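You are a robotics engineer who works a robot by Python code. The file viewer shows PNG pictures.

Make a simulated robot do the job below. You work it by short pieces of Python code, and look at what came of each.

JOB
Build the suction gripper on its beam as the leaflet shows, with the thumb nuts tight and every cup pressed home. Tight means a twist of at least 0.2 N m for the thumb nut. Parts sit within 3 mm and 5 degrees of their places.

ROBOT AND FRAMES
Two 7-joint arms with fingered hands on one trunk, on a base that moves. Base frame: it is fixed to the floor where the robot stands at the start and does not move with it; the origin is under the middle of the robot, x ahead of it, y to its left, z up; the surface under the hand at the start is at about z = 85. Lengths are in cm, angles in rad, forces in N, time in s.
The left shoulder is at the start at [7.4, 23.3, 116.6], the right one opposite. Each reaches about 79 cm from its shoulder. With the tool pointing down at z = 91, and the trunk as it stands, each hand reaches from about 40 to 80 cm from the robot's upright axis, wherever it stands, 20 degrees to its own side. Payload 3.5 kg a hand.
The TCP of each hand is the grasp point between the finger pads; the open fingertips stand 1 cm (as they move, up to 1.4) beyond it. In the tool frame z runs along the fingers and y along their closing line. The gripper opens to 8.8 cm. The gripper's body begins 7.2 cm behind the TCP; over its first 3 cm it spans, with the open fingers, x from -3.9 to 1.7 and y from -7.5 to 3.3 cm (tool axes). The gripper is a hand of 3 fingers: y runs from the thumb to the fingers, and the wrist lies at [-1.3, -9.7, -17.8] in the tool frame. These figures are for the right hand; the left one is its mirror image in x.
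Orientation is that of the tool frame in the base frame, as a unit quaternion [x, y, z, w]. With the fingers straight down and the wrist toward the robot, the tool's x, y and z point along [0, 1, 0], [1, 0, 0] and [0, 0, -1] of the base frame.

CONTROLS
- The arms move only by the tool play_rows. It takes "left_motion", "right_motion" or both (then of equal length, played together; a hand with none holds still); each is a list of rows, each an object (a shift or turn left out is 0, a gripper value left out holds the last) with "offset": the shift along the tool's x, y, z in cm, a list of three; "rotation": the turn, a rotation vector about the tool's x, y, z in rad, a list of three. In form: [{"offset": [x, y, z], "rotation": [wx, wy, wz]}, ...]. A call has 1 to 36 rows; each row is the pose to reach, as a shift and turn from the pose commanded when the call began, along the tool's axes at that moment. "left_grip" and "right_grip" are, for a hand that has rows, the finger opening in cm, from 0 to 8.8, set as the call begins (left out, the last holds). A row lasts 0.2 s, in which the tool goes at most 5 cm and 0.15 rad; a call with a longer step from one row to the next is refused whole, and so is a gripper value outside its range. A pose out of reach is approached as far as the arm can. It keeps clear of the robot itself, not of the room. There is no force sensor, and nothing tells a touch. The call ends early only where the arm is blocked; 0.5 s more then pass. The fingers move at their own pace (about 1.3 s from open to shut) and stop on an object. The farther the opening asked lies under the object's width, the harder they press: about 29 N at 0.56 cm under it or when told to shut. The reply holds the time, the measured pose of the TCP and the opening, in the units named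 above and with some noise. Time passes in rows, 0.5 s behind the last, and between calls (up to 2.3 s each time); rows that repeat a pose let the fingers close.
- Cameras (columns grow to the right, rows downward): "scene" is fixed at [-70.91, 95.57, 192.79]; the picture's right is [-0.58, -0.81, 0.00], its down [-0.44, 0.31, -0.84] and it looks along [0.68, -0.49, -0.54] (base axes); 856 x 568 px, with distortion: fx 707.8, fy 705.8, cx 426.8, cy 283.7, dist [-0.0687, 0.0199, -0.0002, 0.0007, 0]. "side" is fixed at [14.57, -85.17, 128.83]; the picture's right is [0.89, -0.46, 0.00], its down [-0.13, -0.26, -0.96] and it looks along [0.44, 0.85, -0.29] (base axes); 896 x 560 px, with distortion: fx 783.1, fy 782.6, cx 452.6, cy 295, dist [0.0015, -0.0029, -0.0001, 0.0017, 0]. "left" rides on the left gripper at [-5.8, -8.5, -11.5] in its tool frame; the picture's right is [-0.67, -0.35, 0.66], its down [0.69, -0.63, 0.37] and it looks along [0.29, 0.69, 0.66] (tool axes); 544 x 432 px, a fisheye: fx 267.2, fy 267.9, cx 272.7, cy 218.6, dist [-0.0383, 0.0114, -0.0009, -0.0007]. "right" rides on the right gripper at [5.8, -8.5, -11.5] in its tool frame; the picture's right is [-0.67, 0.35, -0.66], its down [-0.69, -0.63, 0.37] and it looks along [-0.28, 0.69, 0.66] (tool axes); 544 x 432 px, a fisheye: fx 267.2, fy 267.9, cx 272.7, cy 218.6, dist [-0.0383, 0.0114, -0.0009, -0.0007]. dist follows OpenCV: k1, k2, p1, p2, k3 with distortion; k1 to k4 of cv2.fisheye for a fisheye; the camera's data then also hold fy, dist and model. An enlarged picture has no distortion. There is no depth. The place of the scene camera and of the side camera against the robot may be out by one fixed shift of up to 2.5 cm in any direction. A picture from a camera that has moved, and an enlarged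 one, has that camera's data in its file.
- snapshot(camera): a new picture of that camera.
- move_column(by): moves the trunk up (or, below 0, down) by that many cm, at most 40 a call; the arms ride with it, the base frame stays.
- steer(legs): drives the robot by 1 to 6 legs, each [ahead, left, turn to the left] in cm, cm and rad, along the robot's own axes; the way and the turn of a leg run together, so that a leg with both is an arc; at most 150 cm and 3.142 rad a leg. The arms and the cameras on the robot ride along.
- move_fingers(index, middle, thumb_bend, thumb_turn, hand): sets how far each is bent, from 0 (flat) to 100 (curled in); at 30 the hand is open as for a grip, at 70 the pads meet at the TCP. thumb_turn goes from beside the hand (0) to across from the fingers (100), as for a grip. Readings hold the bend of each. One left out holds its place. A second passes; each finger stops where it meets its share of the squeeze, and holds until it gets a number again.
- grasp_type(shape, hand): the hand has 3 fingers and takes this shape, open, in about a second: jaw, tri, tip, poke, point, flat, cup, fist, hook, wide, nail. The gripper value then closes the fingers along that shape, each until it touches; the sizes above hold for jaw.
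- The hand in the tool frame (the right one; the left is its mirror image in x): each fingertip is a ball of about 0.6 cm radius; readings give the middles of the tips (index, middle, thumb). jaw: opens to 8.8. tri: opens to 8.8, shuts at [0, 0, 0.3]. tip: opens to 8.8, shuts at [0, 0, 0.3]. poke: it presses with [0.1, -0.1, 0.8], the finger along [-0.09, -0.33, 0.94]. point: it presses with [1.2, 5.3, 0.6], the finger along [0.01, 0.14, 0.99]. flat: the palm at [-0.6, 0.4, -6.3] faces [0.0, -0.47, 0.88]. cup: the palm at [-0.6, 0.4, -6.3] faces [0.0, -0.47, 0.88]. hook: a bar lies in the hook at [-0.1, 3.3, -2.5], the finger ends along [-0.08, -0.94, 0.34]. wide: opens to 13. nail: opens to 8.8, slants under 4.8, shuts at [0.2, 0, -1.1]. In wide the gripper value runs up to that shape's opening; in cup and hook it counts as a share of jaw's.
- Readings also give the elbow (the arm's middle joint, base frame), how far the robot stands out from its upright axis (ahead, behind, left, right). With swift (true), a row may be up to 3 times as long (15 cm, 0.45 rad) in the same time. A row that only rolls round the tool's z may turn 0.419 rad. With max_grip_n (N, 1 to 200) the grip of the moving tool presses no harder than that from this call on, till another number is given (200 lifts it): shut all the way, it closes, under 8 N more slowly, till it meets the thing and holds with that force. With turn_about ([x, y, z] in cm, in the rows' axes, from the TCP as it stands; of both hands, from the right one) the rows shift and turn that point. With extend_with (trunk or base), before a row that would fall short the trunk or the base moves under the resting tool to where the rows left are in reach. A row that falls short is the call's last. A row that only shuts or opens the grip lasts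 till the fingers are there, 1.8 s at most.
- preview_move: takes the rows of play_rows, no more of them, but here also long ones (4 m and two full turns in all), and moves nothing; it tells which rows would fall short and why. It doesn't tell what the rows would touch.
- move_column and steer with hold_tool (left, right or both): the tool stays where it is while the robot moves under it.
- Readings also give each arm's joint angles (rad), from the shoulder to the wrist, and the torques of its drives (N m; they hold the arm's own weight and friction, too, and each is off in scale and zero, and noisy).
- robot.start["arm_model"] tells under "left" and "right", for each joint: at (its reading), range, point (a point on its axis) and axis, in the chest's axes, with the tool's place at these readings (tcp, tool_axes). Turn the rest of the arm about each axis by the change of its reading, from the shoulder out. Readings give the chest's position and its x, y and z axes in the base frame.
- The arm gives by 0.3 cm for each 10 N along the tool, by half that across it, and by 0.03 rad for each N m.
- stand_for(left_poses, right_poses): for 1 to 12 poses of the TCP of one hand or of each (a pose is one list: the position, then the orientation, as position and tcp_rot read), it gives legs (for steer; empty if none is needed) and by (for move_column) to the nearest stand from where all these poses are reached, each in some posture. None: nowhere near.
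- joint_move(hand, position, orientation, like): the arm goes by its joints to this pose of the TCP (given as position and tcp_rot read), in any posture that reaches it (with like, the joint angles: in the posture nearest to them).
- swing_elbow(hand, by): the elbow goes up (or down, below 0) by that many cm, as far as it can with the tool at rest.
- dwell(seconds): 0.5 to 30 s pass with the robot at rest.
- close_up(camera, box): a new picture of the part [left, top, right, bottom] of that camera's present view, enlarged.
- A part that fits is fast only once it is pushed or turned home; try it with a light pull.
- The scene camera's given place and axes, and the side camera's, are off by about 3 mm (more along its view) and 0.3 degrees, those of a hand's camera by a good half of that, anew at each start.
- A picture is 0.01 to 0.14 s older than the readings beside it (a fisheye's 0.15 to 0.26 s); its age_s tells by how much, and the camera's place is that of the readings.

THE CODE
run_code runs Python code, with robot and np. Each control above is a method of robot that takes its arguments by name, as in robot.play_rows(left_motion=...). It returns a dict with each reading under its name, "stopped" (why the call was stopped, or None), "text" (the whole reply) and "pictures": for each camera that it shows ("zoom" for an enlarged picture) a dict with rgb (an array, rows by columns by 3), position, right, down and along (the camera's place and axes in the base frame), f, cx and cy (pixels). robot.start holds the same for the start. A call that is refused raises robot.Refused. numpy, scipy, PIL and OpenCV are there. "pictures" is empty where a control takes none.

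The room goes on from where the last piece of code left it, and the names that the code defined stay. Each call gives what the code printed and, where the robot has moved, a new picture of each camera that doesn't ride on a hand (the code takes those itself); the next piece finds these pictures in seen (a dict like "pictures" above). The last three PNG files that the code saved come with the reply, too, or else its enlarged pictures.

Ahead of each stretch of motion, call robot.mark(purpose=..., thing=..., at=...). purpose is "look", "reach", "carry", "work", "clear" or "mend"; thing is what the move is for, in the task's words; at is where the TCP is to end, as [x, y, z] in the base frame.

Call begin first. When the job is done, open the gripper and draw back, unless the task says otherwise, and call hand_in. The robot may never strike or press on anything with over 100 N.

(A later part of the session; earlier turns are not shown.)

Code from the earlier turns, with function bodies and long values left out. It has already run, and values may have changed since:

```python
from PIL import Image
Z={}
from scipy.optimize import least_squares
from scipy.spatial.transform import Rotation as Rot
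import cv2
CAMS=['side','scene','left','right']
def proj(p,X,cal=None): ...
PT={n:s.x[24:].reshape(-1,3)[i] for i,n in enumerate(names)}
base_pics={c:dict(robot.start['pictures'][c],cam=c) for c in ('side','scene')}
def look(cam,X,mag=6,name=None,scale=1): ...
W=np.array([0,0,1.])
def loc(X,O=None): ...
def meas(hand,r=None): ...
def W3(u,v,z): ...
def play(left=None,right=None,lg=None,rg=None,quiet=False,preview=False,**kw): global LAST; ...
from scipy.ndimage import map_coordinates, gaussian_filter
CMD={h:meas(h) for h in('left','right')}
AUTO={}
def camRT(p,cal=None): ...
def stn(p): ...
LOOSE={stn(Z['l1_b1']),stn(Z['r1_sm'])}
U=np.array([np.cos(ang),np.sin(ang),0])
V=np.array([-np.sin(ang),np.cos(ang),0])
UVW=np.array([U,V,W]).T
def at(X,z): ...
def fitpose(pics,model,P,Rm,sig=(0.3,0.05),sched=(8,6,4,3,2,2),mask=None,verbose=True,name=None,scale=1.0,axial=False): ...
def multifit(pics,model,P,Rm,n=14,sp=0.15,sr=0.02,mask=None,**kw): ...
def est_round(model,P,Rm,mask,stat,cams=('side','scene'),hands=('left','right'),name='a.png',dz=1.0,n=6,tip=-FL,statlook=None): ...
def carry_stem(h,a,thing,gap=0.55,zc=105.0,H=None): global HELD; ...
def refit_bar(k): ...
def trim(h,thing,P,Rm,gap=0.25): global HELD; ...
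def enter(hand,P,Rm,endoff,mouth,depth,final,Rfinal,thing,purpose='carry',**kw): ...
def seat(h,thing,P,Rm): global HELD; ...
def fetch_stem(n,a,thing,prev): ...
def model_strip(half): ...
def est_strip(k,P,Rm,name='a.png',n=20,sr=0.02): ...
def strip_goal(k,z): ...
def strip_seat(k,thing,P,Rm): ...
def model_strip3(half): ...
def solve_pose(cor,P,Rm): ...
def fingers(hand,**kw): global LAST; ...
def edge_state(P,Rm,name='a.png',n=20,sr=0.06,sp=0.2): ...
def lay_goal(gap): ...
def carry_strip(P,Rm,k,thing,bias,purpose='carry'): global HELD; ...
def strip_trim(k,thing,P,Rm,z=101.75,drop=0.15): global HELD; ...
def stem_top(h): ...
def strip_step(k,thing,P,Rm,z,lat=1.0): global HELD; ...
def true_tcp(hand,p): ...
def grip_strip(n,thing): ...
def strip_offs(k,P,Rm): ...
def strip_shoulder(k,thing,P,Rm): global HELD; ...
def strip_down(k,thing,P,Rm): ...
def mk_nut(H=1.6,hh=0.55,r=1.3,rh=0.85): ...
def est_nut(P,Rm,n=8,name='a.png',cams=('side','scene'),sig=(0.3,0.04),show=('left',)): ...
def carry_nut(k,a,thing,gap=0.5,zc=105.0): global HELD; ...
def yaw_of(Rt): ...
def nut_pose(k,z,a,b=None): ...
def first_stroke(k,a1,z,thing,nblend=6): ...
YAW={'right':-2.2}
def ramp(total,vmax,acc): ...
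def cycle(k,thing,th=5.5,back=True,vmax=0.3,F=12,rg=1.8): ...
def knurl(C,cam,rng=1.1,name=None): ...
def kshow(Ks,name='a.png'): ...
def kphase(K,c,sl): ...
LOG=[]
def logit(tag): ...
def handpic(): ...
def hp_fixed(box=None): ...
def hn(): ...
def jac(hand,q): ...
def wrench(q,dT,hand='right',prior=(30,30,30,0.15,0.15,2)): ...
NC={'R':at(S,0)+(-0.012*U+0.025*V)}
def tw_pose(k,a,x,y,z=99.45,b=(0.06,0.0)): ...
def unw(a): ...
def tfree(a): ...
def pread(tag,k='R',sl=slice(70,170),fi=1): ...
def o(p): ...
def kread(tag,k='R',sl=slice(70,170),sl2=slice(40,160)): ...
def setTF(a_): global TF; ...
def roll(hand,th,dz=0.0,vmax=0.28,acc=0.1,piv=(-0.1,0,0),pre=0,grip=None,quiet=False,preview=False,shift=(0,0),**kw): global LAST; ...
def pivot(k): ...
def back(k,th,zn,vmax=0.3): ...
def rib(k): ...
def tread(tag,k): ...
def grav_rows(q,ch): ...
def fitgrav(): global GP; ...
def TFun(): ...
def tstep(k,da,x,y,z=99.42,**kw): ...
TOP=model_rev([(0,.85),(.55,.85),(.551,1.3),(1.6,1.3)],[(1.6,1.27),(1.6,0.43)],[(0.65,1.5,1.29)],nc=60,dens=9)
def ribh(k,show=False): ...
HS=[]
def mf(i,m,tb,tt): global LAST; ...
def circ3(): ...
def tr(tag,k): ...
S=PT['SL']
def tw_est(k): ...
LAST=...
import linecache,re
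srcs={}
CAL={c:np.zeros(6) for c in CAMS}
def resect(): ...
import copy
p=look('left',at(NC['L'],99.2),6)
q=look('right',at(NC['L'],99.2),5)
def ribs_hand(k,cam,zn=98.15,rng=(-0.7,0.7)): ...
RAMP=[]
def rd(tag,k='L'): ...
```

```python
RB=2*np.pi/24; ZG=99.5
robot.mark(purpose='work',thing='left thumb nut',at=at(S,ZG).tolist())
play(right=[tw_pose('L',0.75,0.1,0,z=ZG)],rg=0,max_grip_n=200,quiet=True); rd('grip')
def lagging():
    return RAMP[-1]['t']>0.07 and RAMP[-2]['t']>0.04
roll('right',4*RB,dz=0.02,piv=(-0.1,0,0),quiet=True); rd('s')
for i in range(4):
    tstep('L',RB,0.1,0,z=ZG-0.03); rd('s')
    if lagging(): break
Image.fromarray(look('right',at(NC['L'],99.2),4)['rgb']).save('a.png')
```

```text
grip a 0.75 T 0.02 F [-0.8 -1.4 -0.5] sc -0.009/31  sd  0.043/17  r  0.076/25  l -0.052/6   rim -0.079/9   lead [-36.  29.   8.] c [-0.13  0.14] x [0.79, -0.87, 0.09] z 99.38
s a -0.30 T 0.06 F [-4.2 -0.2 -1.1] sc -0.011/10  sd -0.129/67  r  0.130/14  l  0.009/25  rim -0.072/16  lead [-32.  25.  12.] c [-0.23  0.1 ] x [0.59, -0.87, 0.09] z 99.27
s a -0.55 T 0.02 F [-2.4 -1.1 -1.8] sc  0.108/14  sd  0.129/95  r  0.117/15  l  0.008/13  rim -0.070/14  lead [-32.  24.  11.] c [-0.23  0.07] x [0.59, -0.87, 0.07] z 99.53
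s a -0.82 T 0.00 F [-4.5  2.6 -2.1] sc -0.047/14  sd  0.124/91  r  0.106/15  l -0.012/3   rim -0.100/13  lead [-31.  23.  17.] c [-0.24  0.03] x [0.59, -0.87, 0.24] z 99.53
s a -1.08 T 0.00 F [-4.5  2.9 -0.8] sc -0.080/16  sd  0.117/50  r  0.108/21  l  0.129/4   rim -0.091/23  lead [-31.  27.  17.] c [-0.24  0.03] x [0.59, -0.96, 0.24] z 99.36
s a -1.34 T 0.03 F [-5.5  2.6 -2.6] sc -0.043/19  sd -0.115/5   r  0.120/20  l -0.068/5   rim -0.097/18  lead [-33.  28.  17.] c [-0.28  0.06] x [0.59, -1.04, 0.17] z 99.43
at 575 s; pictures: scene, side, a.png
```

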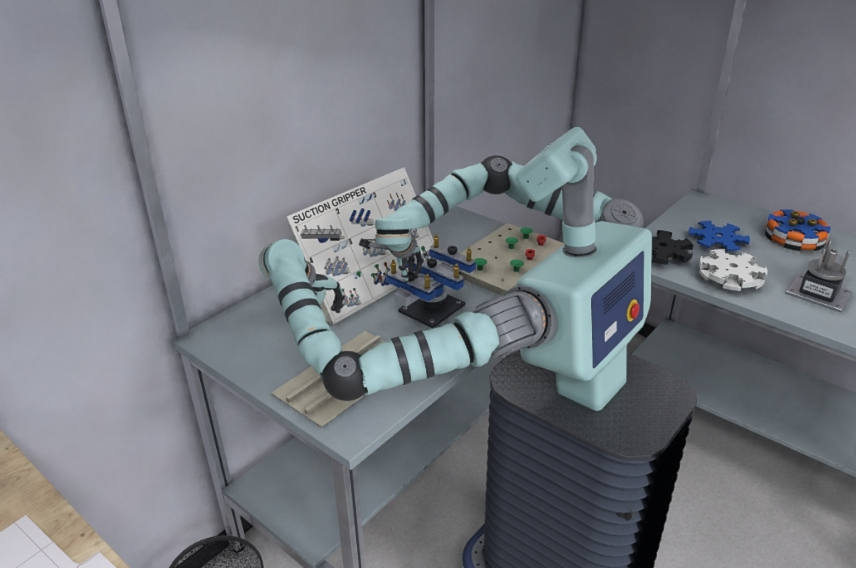

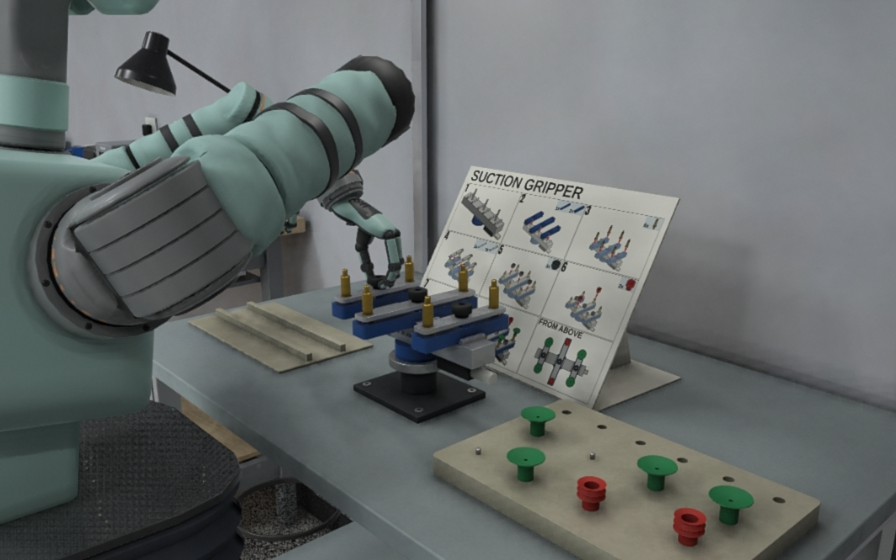

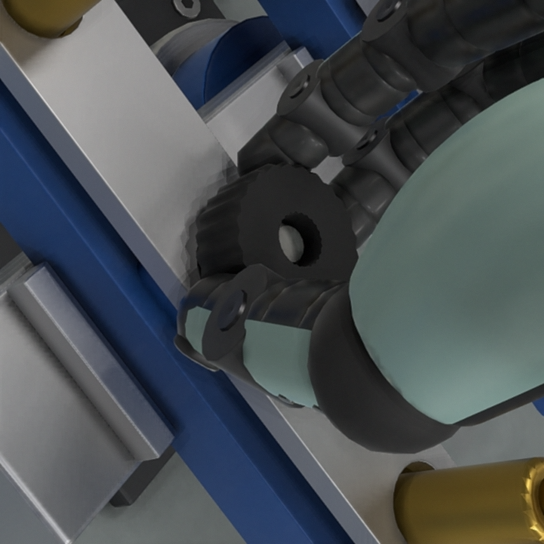

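```python
for i in range(2):
    tstep('L',RB,0.15,0,z=ZG-0.03); rd('s')
est_nut(at(S,98.14),UVW,n=4);
```

```text
s a -1.60 T 0.03 F [-4.9  5.4 -1.5] sc  0.012/24  sd -0.000/0   r -0.067/31  l  0.067/2   rim -0.046/21  lead [-33.  28.   4.] c [-0.28  0.07] x [0.59, -1.04, -0.16] z 99.32
s a -1.86 T 0.10 F [-5.8  3.4 -1.1] sc -0.124/36  sd -0.000/0   r  0.055/41  l -0.065/6   rim  0.075/18  lead [-37.  25.   0.] c [-0.33  0.05] x [0.63, -1.01, -0.32] z 99.4
  fit inliers [('side', 49, 115), ('scene', 84, 109)] sd [0.019 0.024 0.011 0.013 0.012 0.04 ]
 nut [-0.035  8.486 98.123] tilt [0.03  0.009]
at 577 s; pictures: scene, side, a.png
```

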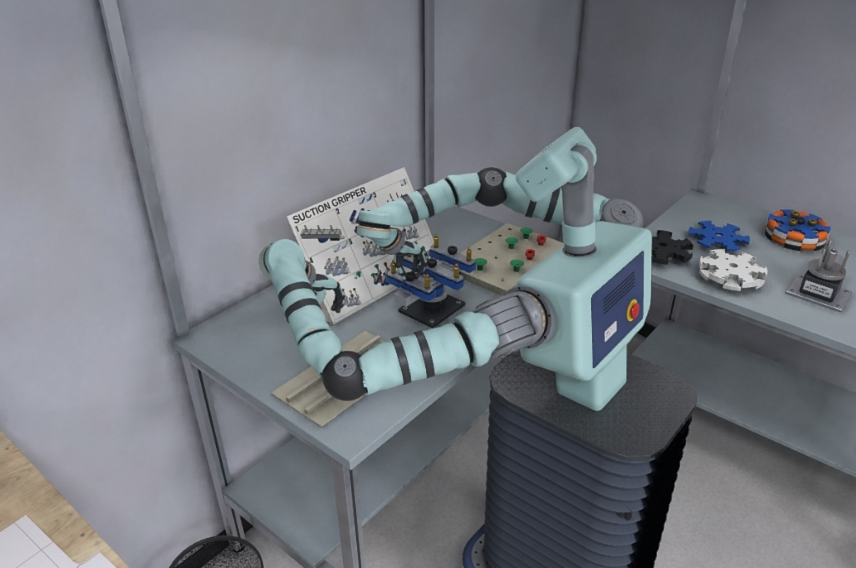

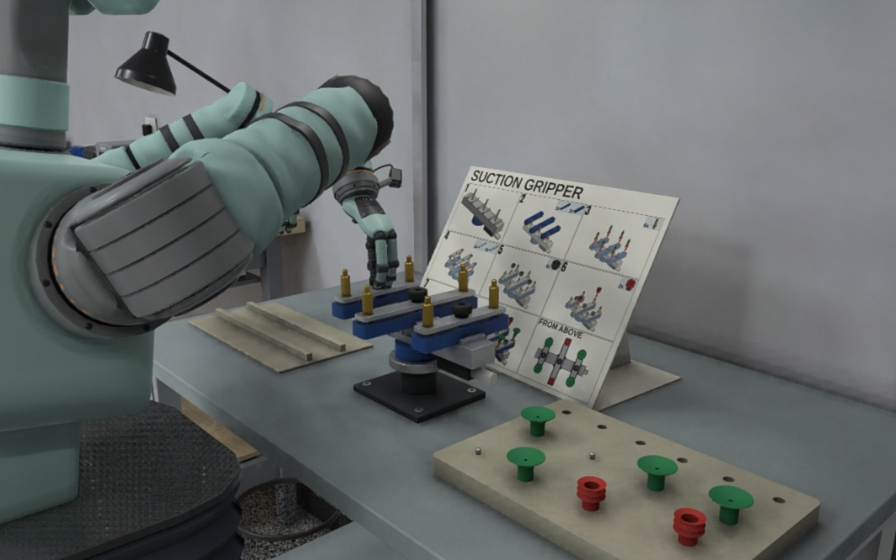

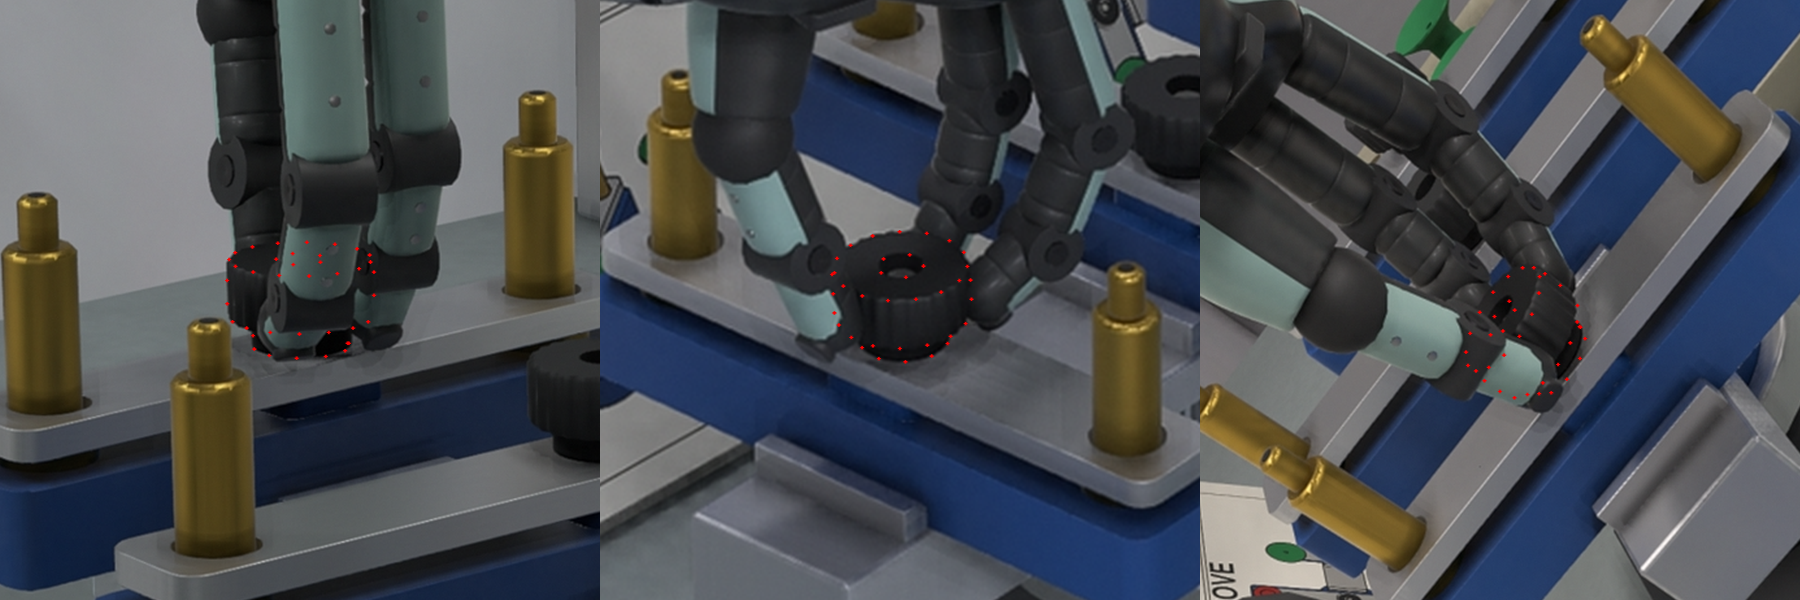

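```python
YAW['right']=unw(yaw_of(CMD['right'][1])); print(YAW)
robot.mark(purpose='work',thing='left thumb nut',at=at(S,99.6).tolist())
zn=back('L',2.5,98.4); rd('free')
ZG=99.6; a0=unw(yaw_of(CMD['right'][1])); print(a0)
play(right=[tw_pose('L',a0,0.05,0,z=ZG)],rg=0,max_grip_n=200,quiet=True); rd('grip')
for x,y in ((0.0,-0.2),(-0.05,-0.4),(-0.1,-0.6),(-0.15,-0.75)):
    tstep('L',0.131,x,y,z=ZG); rd('s')
Image.fromarray(look('right',at(NC['L'],99.2),4)['rgb']).save('a.png')
```

```text
{'right': np.float64(-1.8679938779914935)}
  fit inliers [('side', 49, 115), ('scene', 97, 109)] sd [0.021 0.022 0.009 0.011 0.013 0.04 ]
 nut [-0.036  8.534 98.144] tilt [ 0.015 -0.014]
581.1 [51.93, -23.17, 123.4] nut z 98.144 TCP [-0.082  8.389 99.62 ]
free a 0.64 T 0.06 F [-0.3 -0.9 -0.9] sc -0.114/68  sd -0.069/16  r  0.066/50  l -0.109/53  rim  0.081/14  lead [-18.  17.   6.] c [-0.22  0.01] x [0.53, -0.91, 0.02] z 99.62
0.6320061220085063
grip a 0.63 T 0.01 F [ 2.6 -0.7  0.7] sc -0.109/67  sd -0.056/8   r -0.129/35  l -0.100/19  rim  0.095/19  lead [-24.  41.  -5.] c [0.05 0.08] x [0.68, -0.98, -0.08] z 99.58
s a 0.51 T 0.02 F [ 0.7 -4.6 -1.5] sc -0.115/57  sd -0.057/9   r  0.009/31  l -0.099/25  rim  0.057/16  lead [-28.  34. -10.] c [-0.08  0.08] x [0.68, -0.98, -0.35] z 99.63
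s a 0.38 T 0.04 F [-1.5 -9.5 -1.4] sc  0.121/56  sd -0.081/13  r  0.003/49  l -0.105/14  rim  0.023/10  lead [-34.  34. -13.] c [-0.12  0.22] x [0.75, -1.0, -0.48] z 99.66
s a 0.25 T 0.08 F [ -3.5 -10.5   1.1] sc  0.017/63  sd  0.048/32  r -0.093/19  l  0.061/22  rim -0.095/13  lead [-29.  30.  -1.] c [-0.06  0.25] x [0.7, -0.83, -0.09] z 99.6
s a 0.12 T 0.16 F [ -6.8 -15.1   0. ] sc  0.067/54  sd -0.018/26  r -0.045/10  l  0.093/32  rim  0.033/10  lead [-26.  35.  17.] c [-0.08  0.27] x [0.6, -0.97, 0.38] z 99.68
at 585 s; pictures: scene, side, a.png
```

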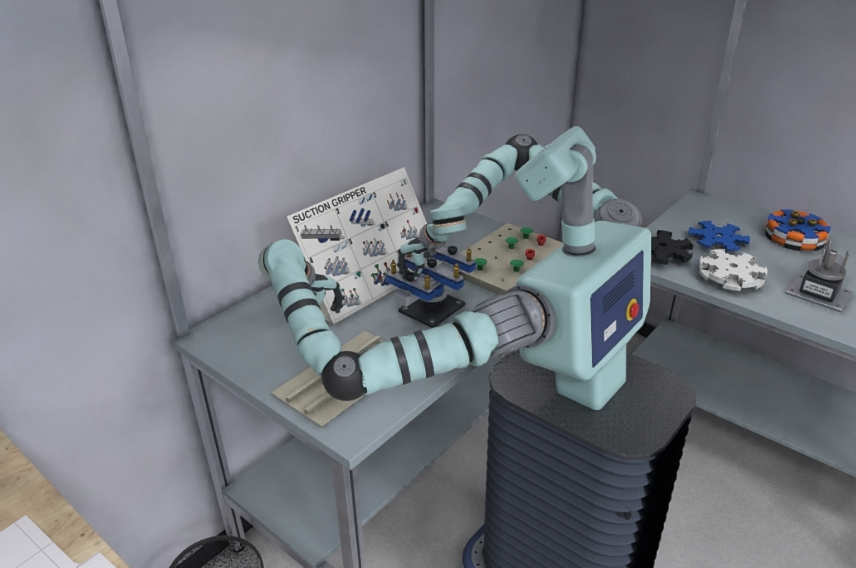

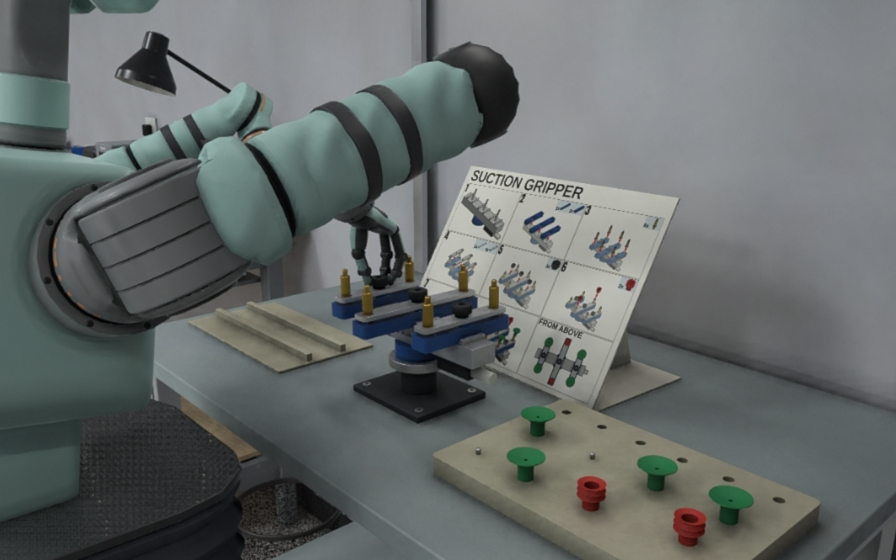

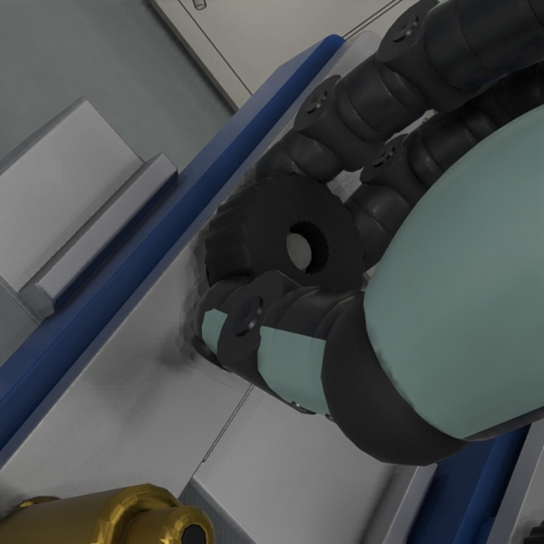

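```python
tstep('L',0.1,-0.27,-0.75,z=ZG); rd('s')
if abs(RAMP[-1]['lead'][2][2])<25:
    tstep('L',0.1,-0.37,-0.78,z=ZG); rd('s')
Image.fromarray(look('right',at(NC['L'],99.2),4)['rgb']).save('a.png')
```

```text
s a 0.02 T 0.06 F [-11.7 -12.3   0.2] sc -0.007/54  sd -0.113/27  r -0.115/10  l -0.003/32  rim -0.061/15  lead [-32.  43.   9.] c [-0.11  0.45] x [0.68, -1.13, 0.12] z 99.63
s a -0.08 T 0.21 F [-12.9 -11.1   1. ] sc -0.012/46  sd -0.106/37  r -0.107/14  l  0.002/26  rim -0.096/15  lead [-33.  37.   7.] c [-0.18  0.42] x [0.68, -1.11, 0.02] z 99.55
at 587 s; pictures: scene, side, a.png
```

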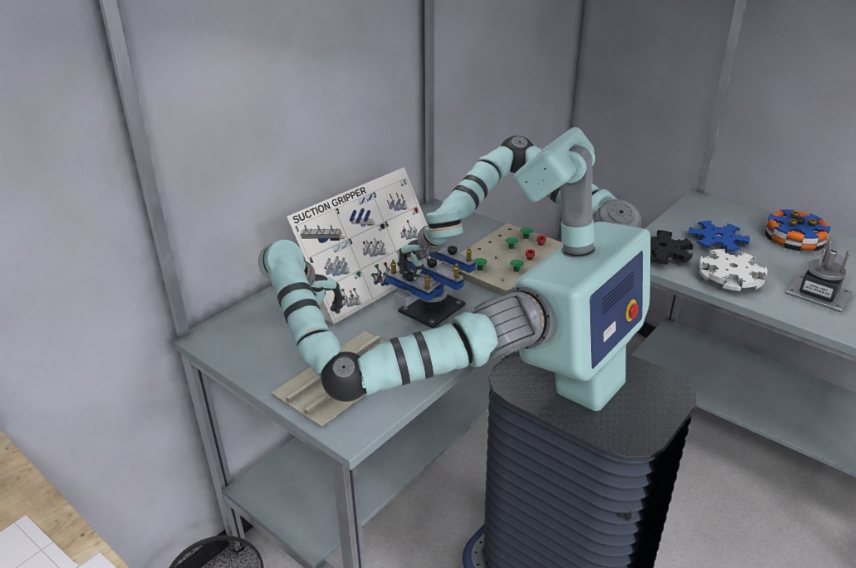

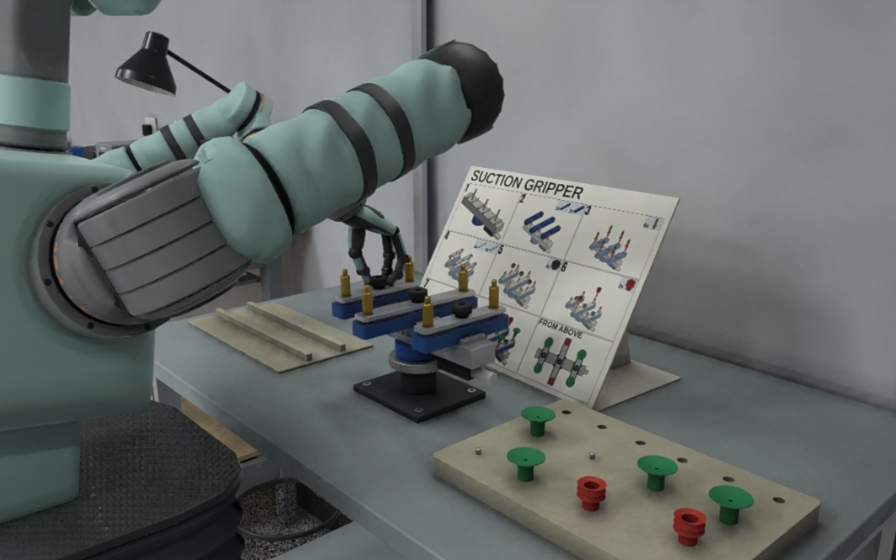

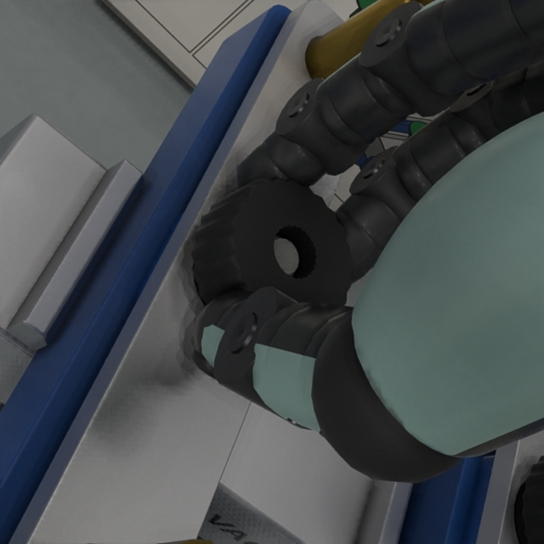

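```python
def avg(k,n=3):
    global LAST
    v=[tw_est(k)[0]]
    for i in range(n):
        LAST=robot.dwell(seconds=0.5); logit('hold'); t,w,res=tw_est(k); v.append(t); print(round(t,3),w.round(2),LAST['right_joint torques'])
    print('mean',np.mean(v).round(3)); return np.mean(v)
for l in LOG[-4:]: print(l[0],l[2],(l[2]-grav_rows(l[1],l[3])@GP).round(2))
avg('L'); print(LAST['right_fingertips'],LAST['right_bend'])
```

```text
s [10.45  3.06  3.85  0.57  1.49  0.99 -0.14] [-1.77 -1.1  -1.6   3.15  1.77  1.16 -0.15]
s [10.34  2.43  3.66  1.71  2.36  1.6  -0.23] [-1.81 -1.88 -1.7   4.39  2.65  1.74 -0.24]
s [ 9.91  4.17  2.56  1.07  2.12  2.13 -0.38] [-2.23 -0.27 -2.74  3.8   2.41  2.25 -0.4 ]
s [ 9.45  4.36  2.28  0.78  2.4   2.4  -0.28] [-2.67 -0.2  -2.99  3.53  2.69  2.51 -0.3 ]
0.126 [-12.8  -11.68   0.39  -0.03  -0.02   0.19] [9.63, 4.2, 2.65, 0.98, 2.4, 2.31, -0.35]
0.109 [-13.   -11.65   0.11  -0.    -0.01   0.17] [9.48, 4.5, 2.84, 0.99, 2.4, 2.31, -0.36]
0.122 [-13.08 -11.53   0.37   0.    -0.01   0.18] [9.37, 4.58, 2.71, 0.99, 2.42, 2.33, -0.35]
mean 0.143
[[0.68, 1.73, 0.43], [-1.11, 1.68, 0.37], [0.02, -1.13, 0.11]] [58.0, 60.0, 63.0, 100.0]
at 589 s; pictures: scene, side
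```

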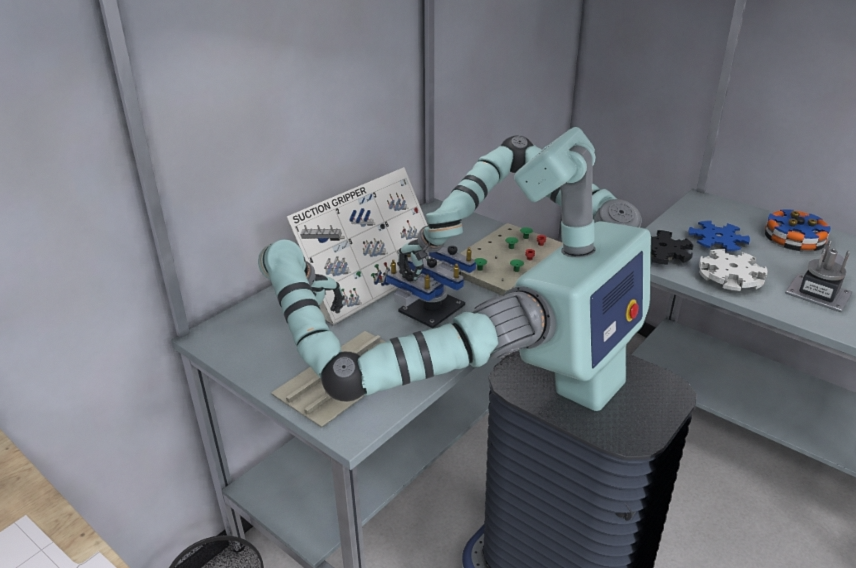

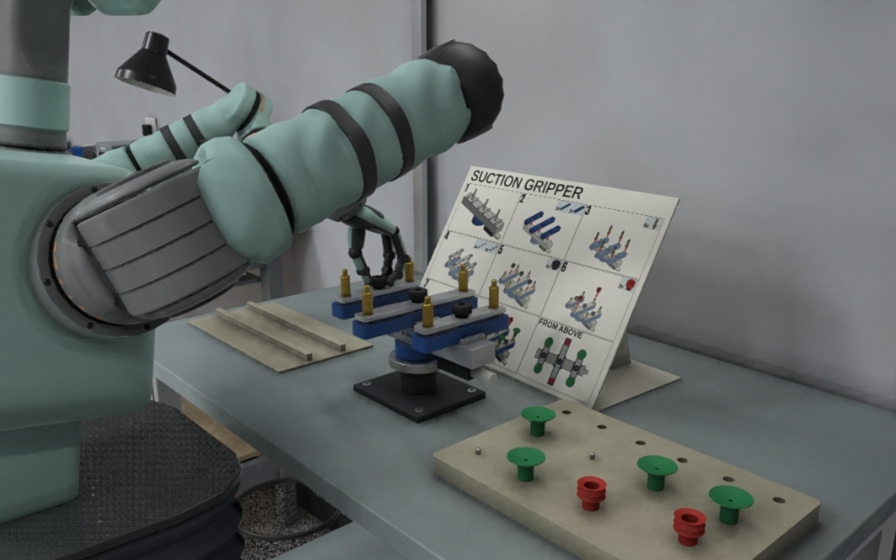

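```python
tstep('L',0.1,-0.35,-1.1,z=ZG); rd('s')
if abs(RAMP[-1]['lead'][2][2])<25 and RAMP[-1]['lead'][2][1]<50:
    tstep('L',0.1,-0.38,-1.4,z=ZG); rd('s')
print(LAST['right_fingertips'],LAST['right_bend'])
Image.fromarray(np.hstack([look('right',at(NC['L'],99.2),4)['rgb'],look('side',at(NC['L'],99.2),6)['rgb'][8:552,176:720]])).save('a.png')
```

```text
s a -0.18 T 0.03 F [-12.2 -13.4  -1.8] sc -0.012/44  sd -0.112/41  r -0.092/14  l -0.006/30  rim -0.080/9   lead [-37.  51.  -1.] c [-0.04  0.69] x [0.91, -1.26, -0.06] z 99.64
[[0.91, 1.95, 0.52], [-1.26, 1.68, 0.42], [-0.06, -0.88, 0.04]] [56.0, 60.0, 63.0, 100.0]
at 589 s; pictures: scene, side, a.png
```

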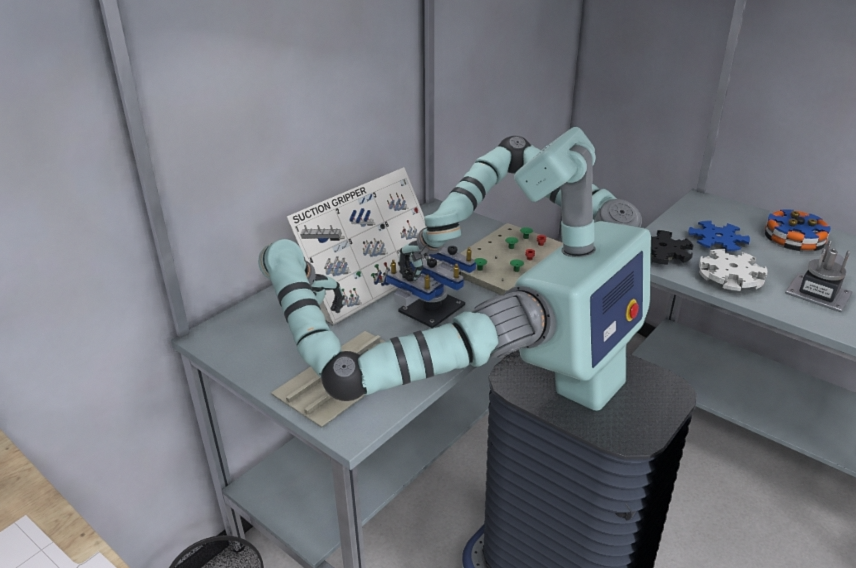

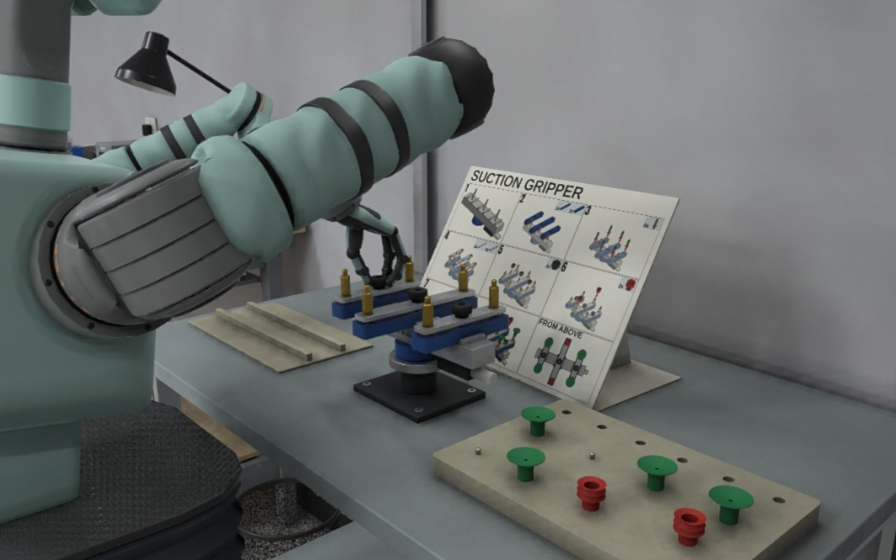

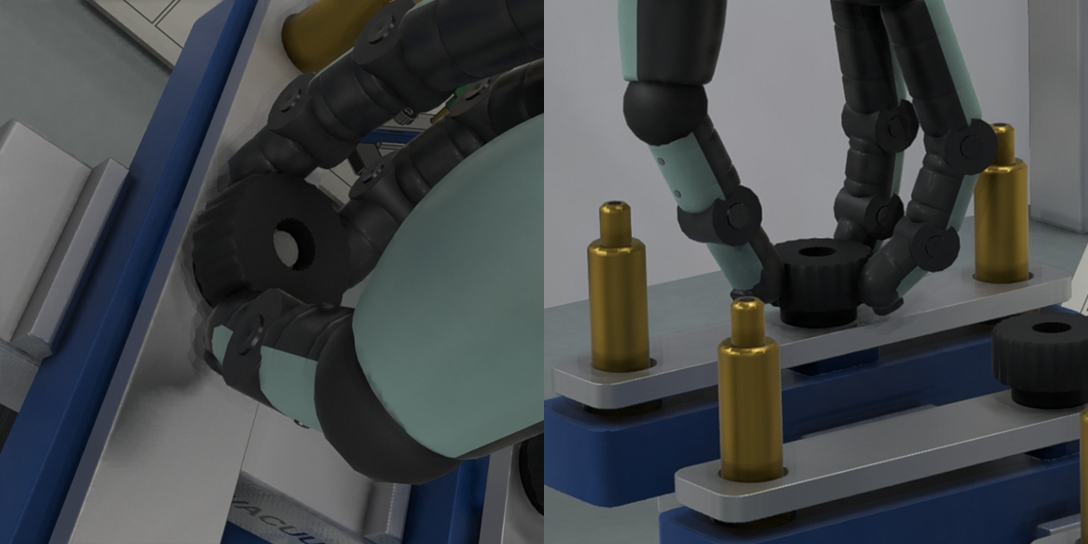

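```python
a=unw(yaw_of(CMD['right'][1])); c=tw_pose('L',a,0.05,0,z=ZG)
robot.mark(purpose='clear',thing='left thumb nut',at=c[0].tolist())
play(right=[((c[0]+CMD['right'][0])/2,c[1]),c,c],rg=3.6,quiet=True)
robot.mark(purpose='reach',thing='left thumb nut',at=W3(0,12,99.5).tolist())
LAST=robot.grasp_type(shape='poke',hand='left'); print(LAST['left_fingertips'],LAST['left_bend'],LAST['left_opening'],LAST['left_joint angles'])
rd('free')
Pm,Rt=meas('left'); print(loc(Pm),(UVW.T@Rt).round(2))
Image.fromarray(look('scene',Pm+W*4,5)['rgb']).save('a.png')
Image.fromarray(np.hstack([robot.snapshot(camera='left')['pictures']['left']['rgb'],robot.snapshot(camera='right')['pictures']['right']['rgb']])).save('b.png')
Image.fromarray(look('side',Pm+W*4,5)['rgb']).save('c.png')
```

```text
[[-0.15, 0.32, 0.35], [0.78, -0.29, -3.48], [-0.92, 0.2, -3.09]] [69.0, 90.0, 100.0, 93.0] 0.01 [0.922, 1.223, -0.284, 1.571, 2.674, -2.098, -0.286]
free a -0.19 T 0.00 F [ 0.2  0.1 -0.1] sc -0.008/26  sd -0.095/47  r -0.079/32  l  0.009/22  rim -0.032/15  lead [-18.  18.   4.] c [-0.23 -0.  ] x [0.55, -1.01, -0.04] z 99.72
[ -0.136  36.    102.92 ] [[ 1.  0.  0.]
 [ 0. -1. -0.]
 [ 0.  0. -1.]]
at 593 s; pictures: scene, side, a.png, b.png, c.png
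```

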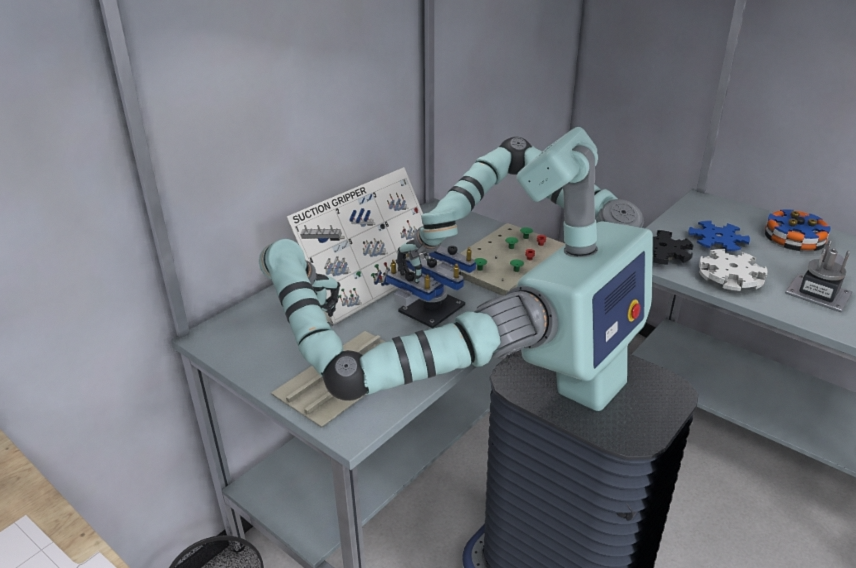

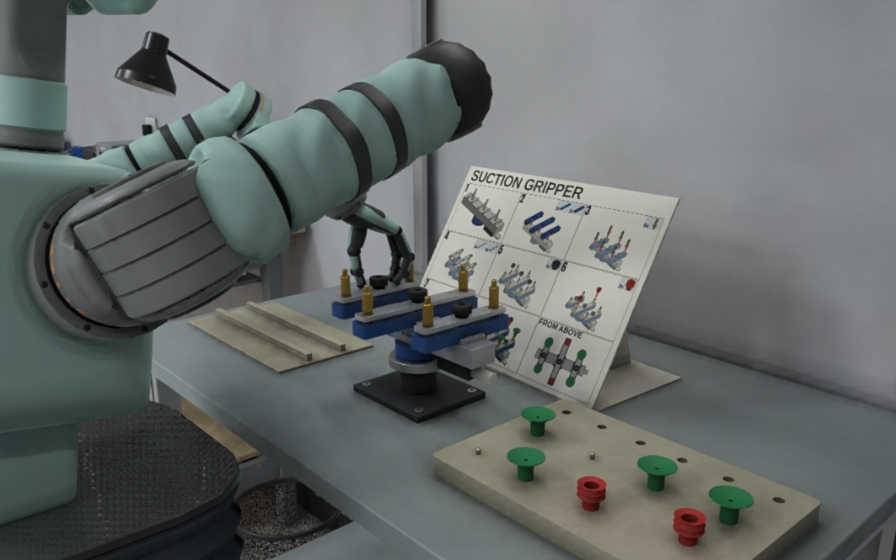

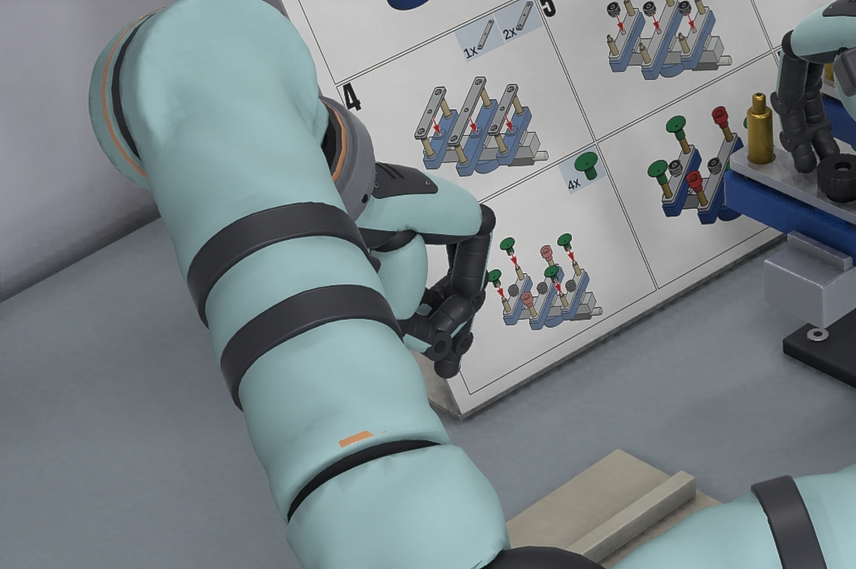

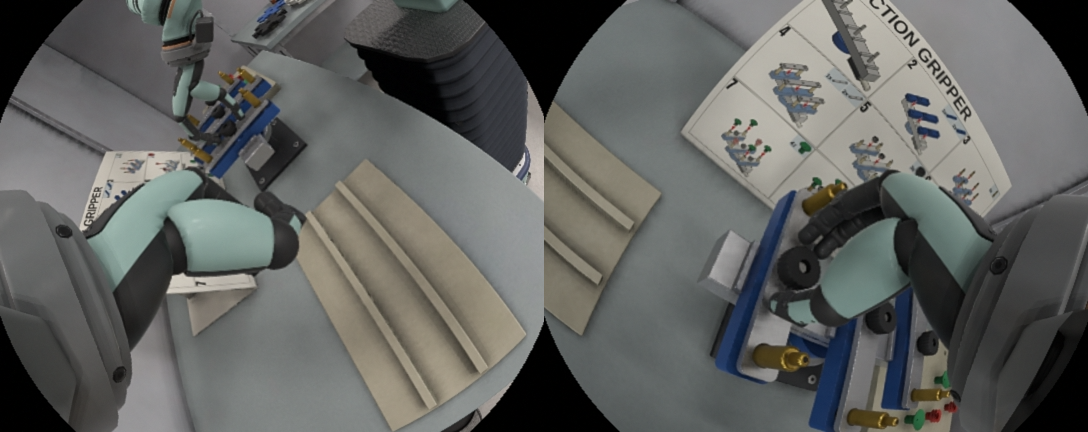

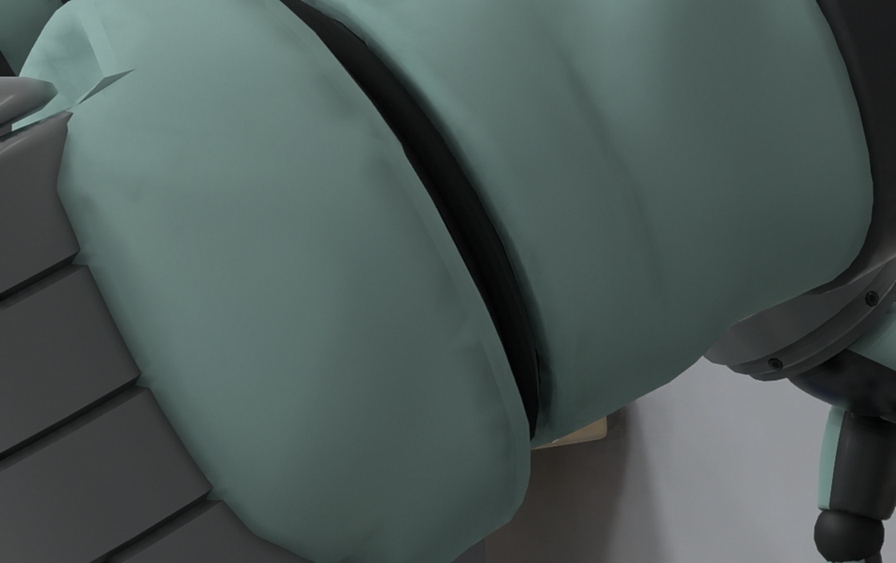

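```python
def unit(v): v=np.array(v,float); return v/np.linalg.norm(v)
def azv(az): return np.cos(az)*U+np.sin(az)*V
FT=np.array([-0.15,0.32,0.35]); FA=unit([0.09,-0.28,0.955])
def pokeR(psi,tau,lam):
    d=-azv(psi)*np.cos(tau)-W*np.sin(tau); up=unit(W-(W@d)*d); up=up*np.cos(lam)+azv(psi-np.pi/2)*np.sin(lam)
    p=np.array([0,-1.,0]); p=unit(p-(p@FA)*FA)
    return np.array([d,up,np.cross(d,up)]).T@np.array([FA,p,np.cross(FA,p)])
def poke_pose(ball,Rt): return ball-Rt@FT,Rt
def rows_of(hand,poses):
    P0,R0=CMD[hand]; out=[]; prev=np.zeros(3)
    for P_,R_ in poses:
        v=Rot.from_matrix(R0.T@R_).as_rotvec(); n=np.linalg.norm(v)
        if n>1e-6:
            v2=v*(1-2*np.pi/n)
            if np.linalg.norm(v2-prev)<np.linalg.norm(v-prev): v=v2
        prev=v; out.append(dict(offset=[float(x) for x in R0.T@(P_-P0)],rotation=[float(x) for x in v]))
    return out
RP=pokeR(np.radians(92),np.radians(18),np.radians(25))
C_=at(NC['L'],99.25); ball=C_+azv(np.radians(88))*1.85+azv(np.radians(95))*1.3+0.3*W
Pg,_=poke_pose(ball,RP)
for n_,t_ in (('wrist',[1.3,-9.7,-17.8]),('cam',[-5.8,-8.5,-11.5]),('mcp',[-1,2.7,-8.5]),('body',[3.9,3.3,-7.2]),('body',[-1.7,3.3,-7.2]),('body',[3.9,-7.5,-7.2]),('body',[-1.7,-7.5,-7.2])): print(n_,loc(Pg+RP@np.array(t_)).round(1))
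for a_ in (0.35,0.05,-0.4):
    Pr,Rr=tw_pose('L',a_,0,0); print(a_,'right cam',loc(Pr+Rr@[5.8,-8.5,-11.5]).round(1),'wrist',loc(Pr+Rr@[-1.3,-9.7,-17.8]).round(1))
P0,R0=CMD['left']; v=Rot.from_matrix(RP@R0.T).as_rotvec(); print(v@UVW,np.linalg.norm(v))
if v[2]<0: v=v*(1-2*np.pi/np.linalg.norm(v))
def sm(s): s=np.clip(s,0,1); return s*s*(3-2*s)
def trap(s,e=0.15):
    s=np.clip(s,0,1); return np.where(s<e,s*s/(2*e),np.where(s>1-e,1-e-(1-s)**2/(2*e),s-e/2))/(1-e)
N=36; pp=[]
for s in np.arange(1,N+1)/N:
    h=sm((s-0.3)/0.7); Pq=P0+(Pg-P0)*h; Pq[2]=P0[2]+(Pg[2]-P0[2])*sm((s-0.65)/0.35)
    pp.append((Pq,Rot.from_rotvec(v*trap(s/0.86)).as_matrix()@R0))
print([loc(P_+R_@[-5.8,-8.5,-11.5]).round(0).tolist() for P_,R_ in pp[::4]])
print([loc(P_+R_@[1.3,-9.7,-17.8]).round(0).tolist() for P_,R_ in pp[::4]])
r=play(left=pp,preview=True)
```

```text
wrist [  2.9  21.  117.9]
cam [  8.8  18.1 110.9]
mcp [ -0.3  20.4 102.6]
body [ -5.   18.4 103.1]
body [  0.1  19.8 101.1]
body [ -0.4  12.8 111.1]
body [  4.7  14.1 109.1]
0.35 right cam [-10.1  11.1 111. ] wrist [ -8.7   4.  117.2]
0.05 right cam [ -8.9  13.9 111. ] wrist [ -9.7   6.7 117.2]
-0.4 right cam [ -5.7  17.2 111. ] wrist [ -9.5  11.1 117.2]
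[-0.287 -1.264 -2.432] 2.7557294137948123
[[-6.0, 44.0, 115.0], [-6.0, 42.0, 116.0], [-5.0, 39.0, 117.0], [-2.0, 36.0, 118.0], [2.0, 32.0, 118.0], [6.0, 28.0, 117.0], [8.0, 25.0, 115.0], [9.0, 22.0, 113.0], [9.0, 19.0, 111.0]]
[[1.0, 46.0, 121.0], [1.0, 45.0, 121.0], [1.0, 45.0, 121.0], [2.0, 44.0, 121.0], [2.0, 41.0, 121.0], [3.0, 36.0, 121.0], [3.0, 30.0, 121.0], [3.0, 25.0, 120.0], [3.0, 22.0, 118.0]]
36 rows: every row is in reach
left fingertips at the last pose, as now bent (base frame): [[53.3, 16.6, 99.5], [52.1, 18.9, 102.6], [53.4, 19.6, 101.4]]
at 593 s; pictures: scene, side
```

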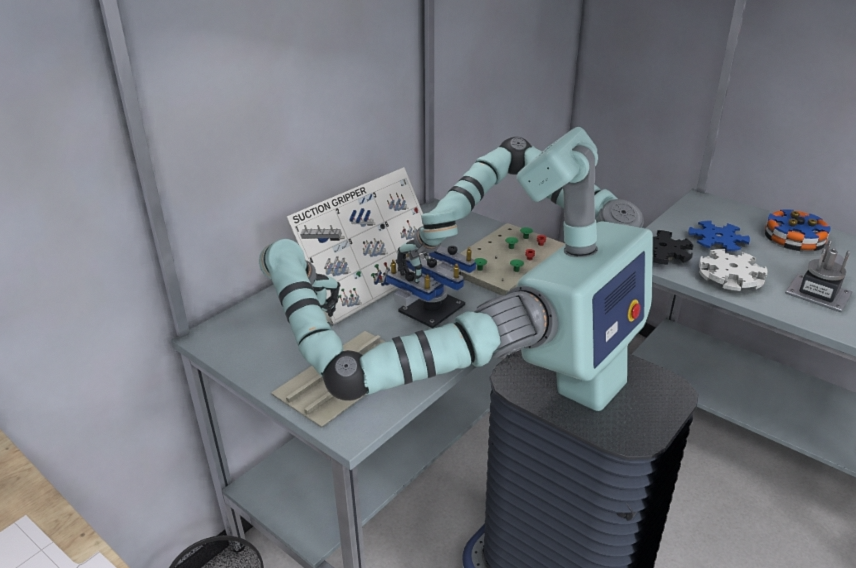

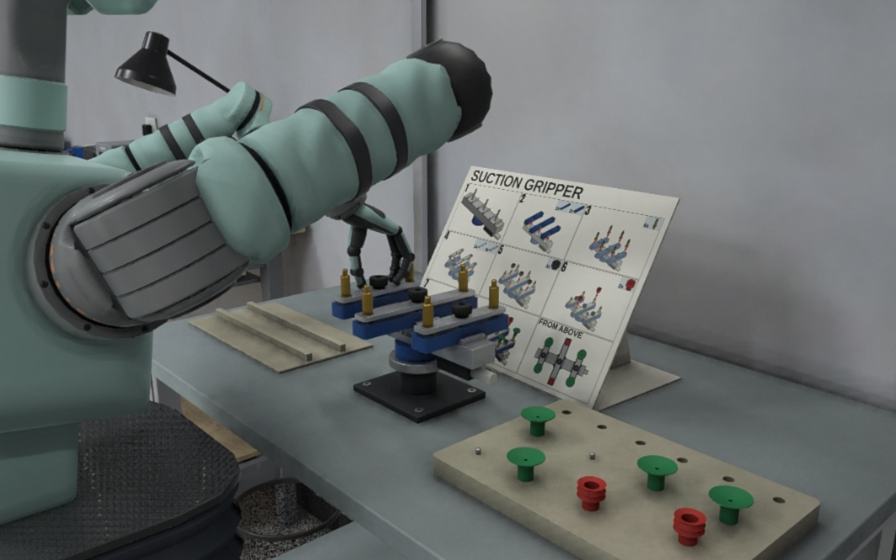

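```python
a=unw(yaw_of(CMD['right'][1]))
pr=[tw_pose('L',a+(0.35-a)*sm((i+1-20)/12),0.05,0,z=ZG) for i in range(N)]
r=play(left=pp,right=pr,preview=True); assert 'every row' in r['text']
robot.mark(purpose='reach',thing='left thumb nut',at=Pg.tolist())
play(left=pp,right=pr)
print(LAST['left_joint torques'],LAST['left_elbow'])
ims=[look('scene',C_,6)['rgb'][12:556,156:700],look('side',C_,6)['rgb'][8:552,176:720],look('right',C_+2*V,3)['rgb']]
Image.fromarray(np.hstack(ims)).save('a.png')
Image.fromarray(look('left',C_+V,3)['rgb']).save('b.png')
```

```text
36 rows: every row is in reach
left fingertips at the last pose, as now bent (base frame): [[53.3, 16.6, 99.5], [52.1, 18.9, 102.6], [53.4, 19.6, 101.4]]
right fingertips at the last pose, as now bent (base frame): [[55.9, 15.4, 99.2], [56.8, 14.2, 99.2], [52.2, 12.2, 99.3]]
left loc [-0.176 11.672 99.98 ] meas-cmd [-0.108 -0.073 -0.06 ] rot [-0.005 -0.003  0.001] open 0.01 tips [[-0.21, 0.15, 0.26], [0.66, -0.26, -4.04], [-0.53, -0.25, -3.45]] q [2.0, 1.025, -1.826, 1.696, 2.789, -1.344, 3.026]
right loc [-0.182  8.56  99.8  ] meas-cmd [-0.084 -0.003  0.2  ] rot [-0.004  0.001  0.006] open 3.47 tips [[0.55, 2.42, 0.28], [-1.01, 2.42, 0.43], [-0.04, -2.54, 0.28]] q [1.957, 0.674, -1.543, 1.902, -2.381, 1.372, -2.08]
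[13.5, 2.83, 5.82, -3.38, 0.19, 0.24, 0.1] [30.68, 41.44, 126.32]
at 600 s; pictures: scene, side, a.png, b.png
```

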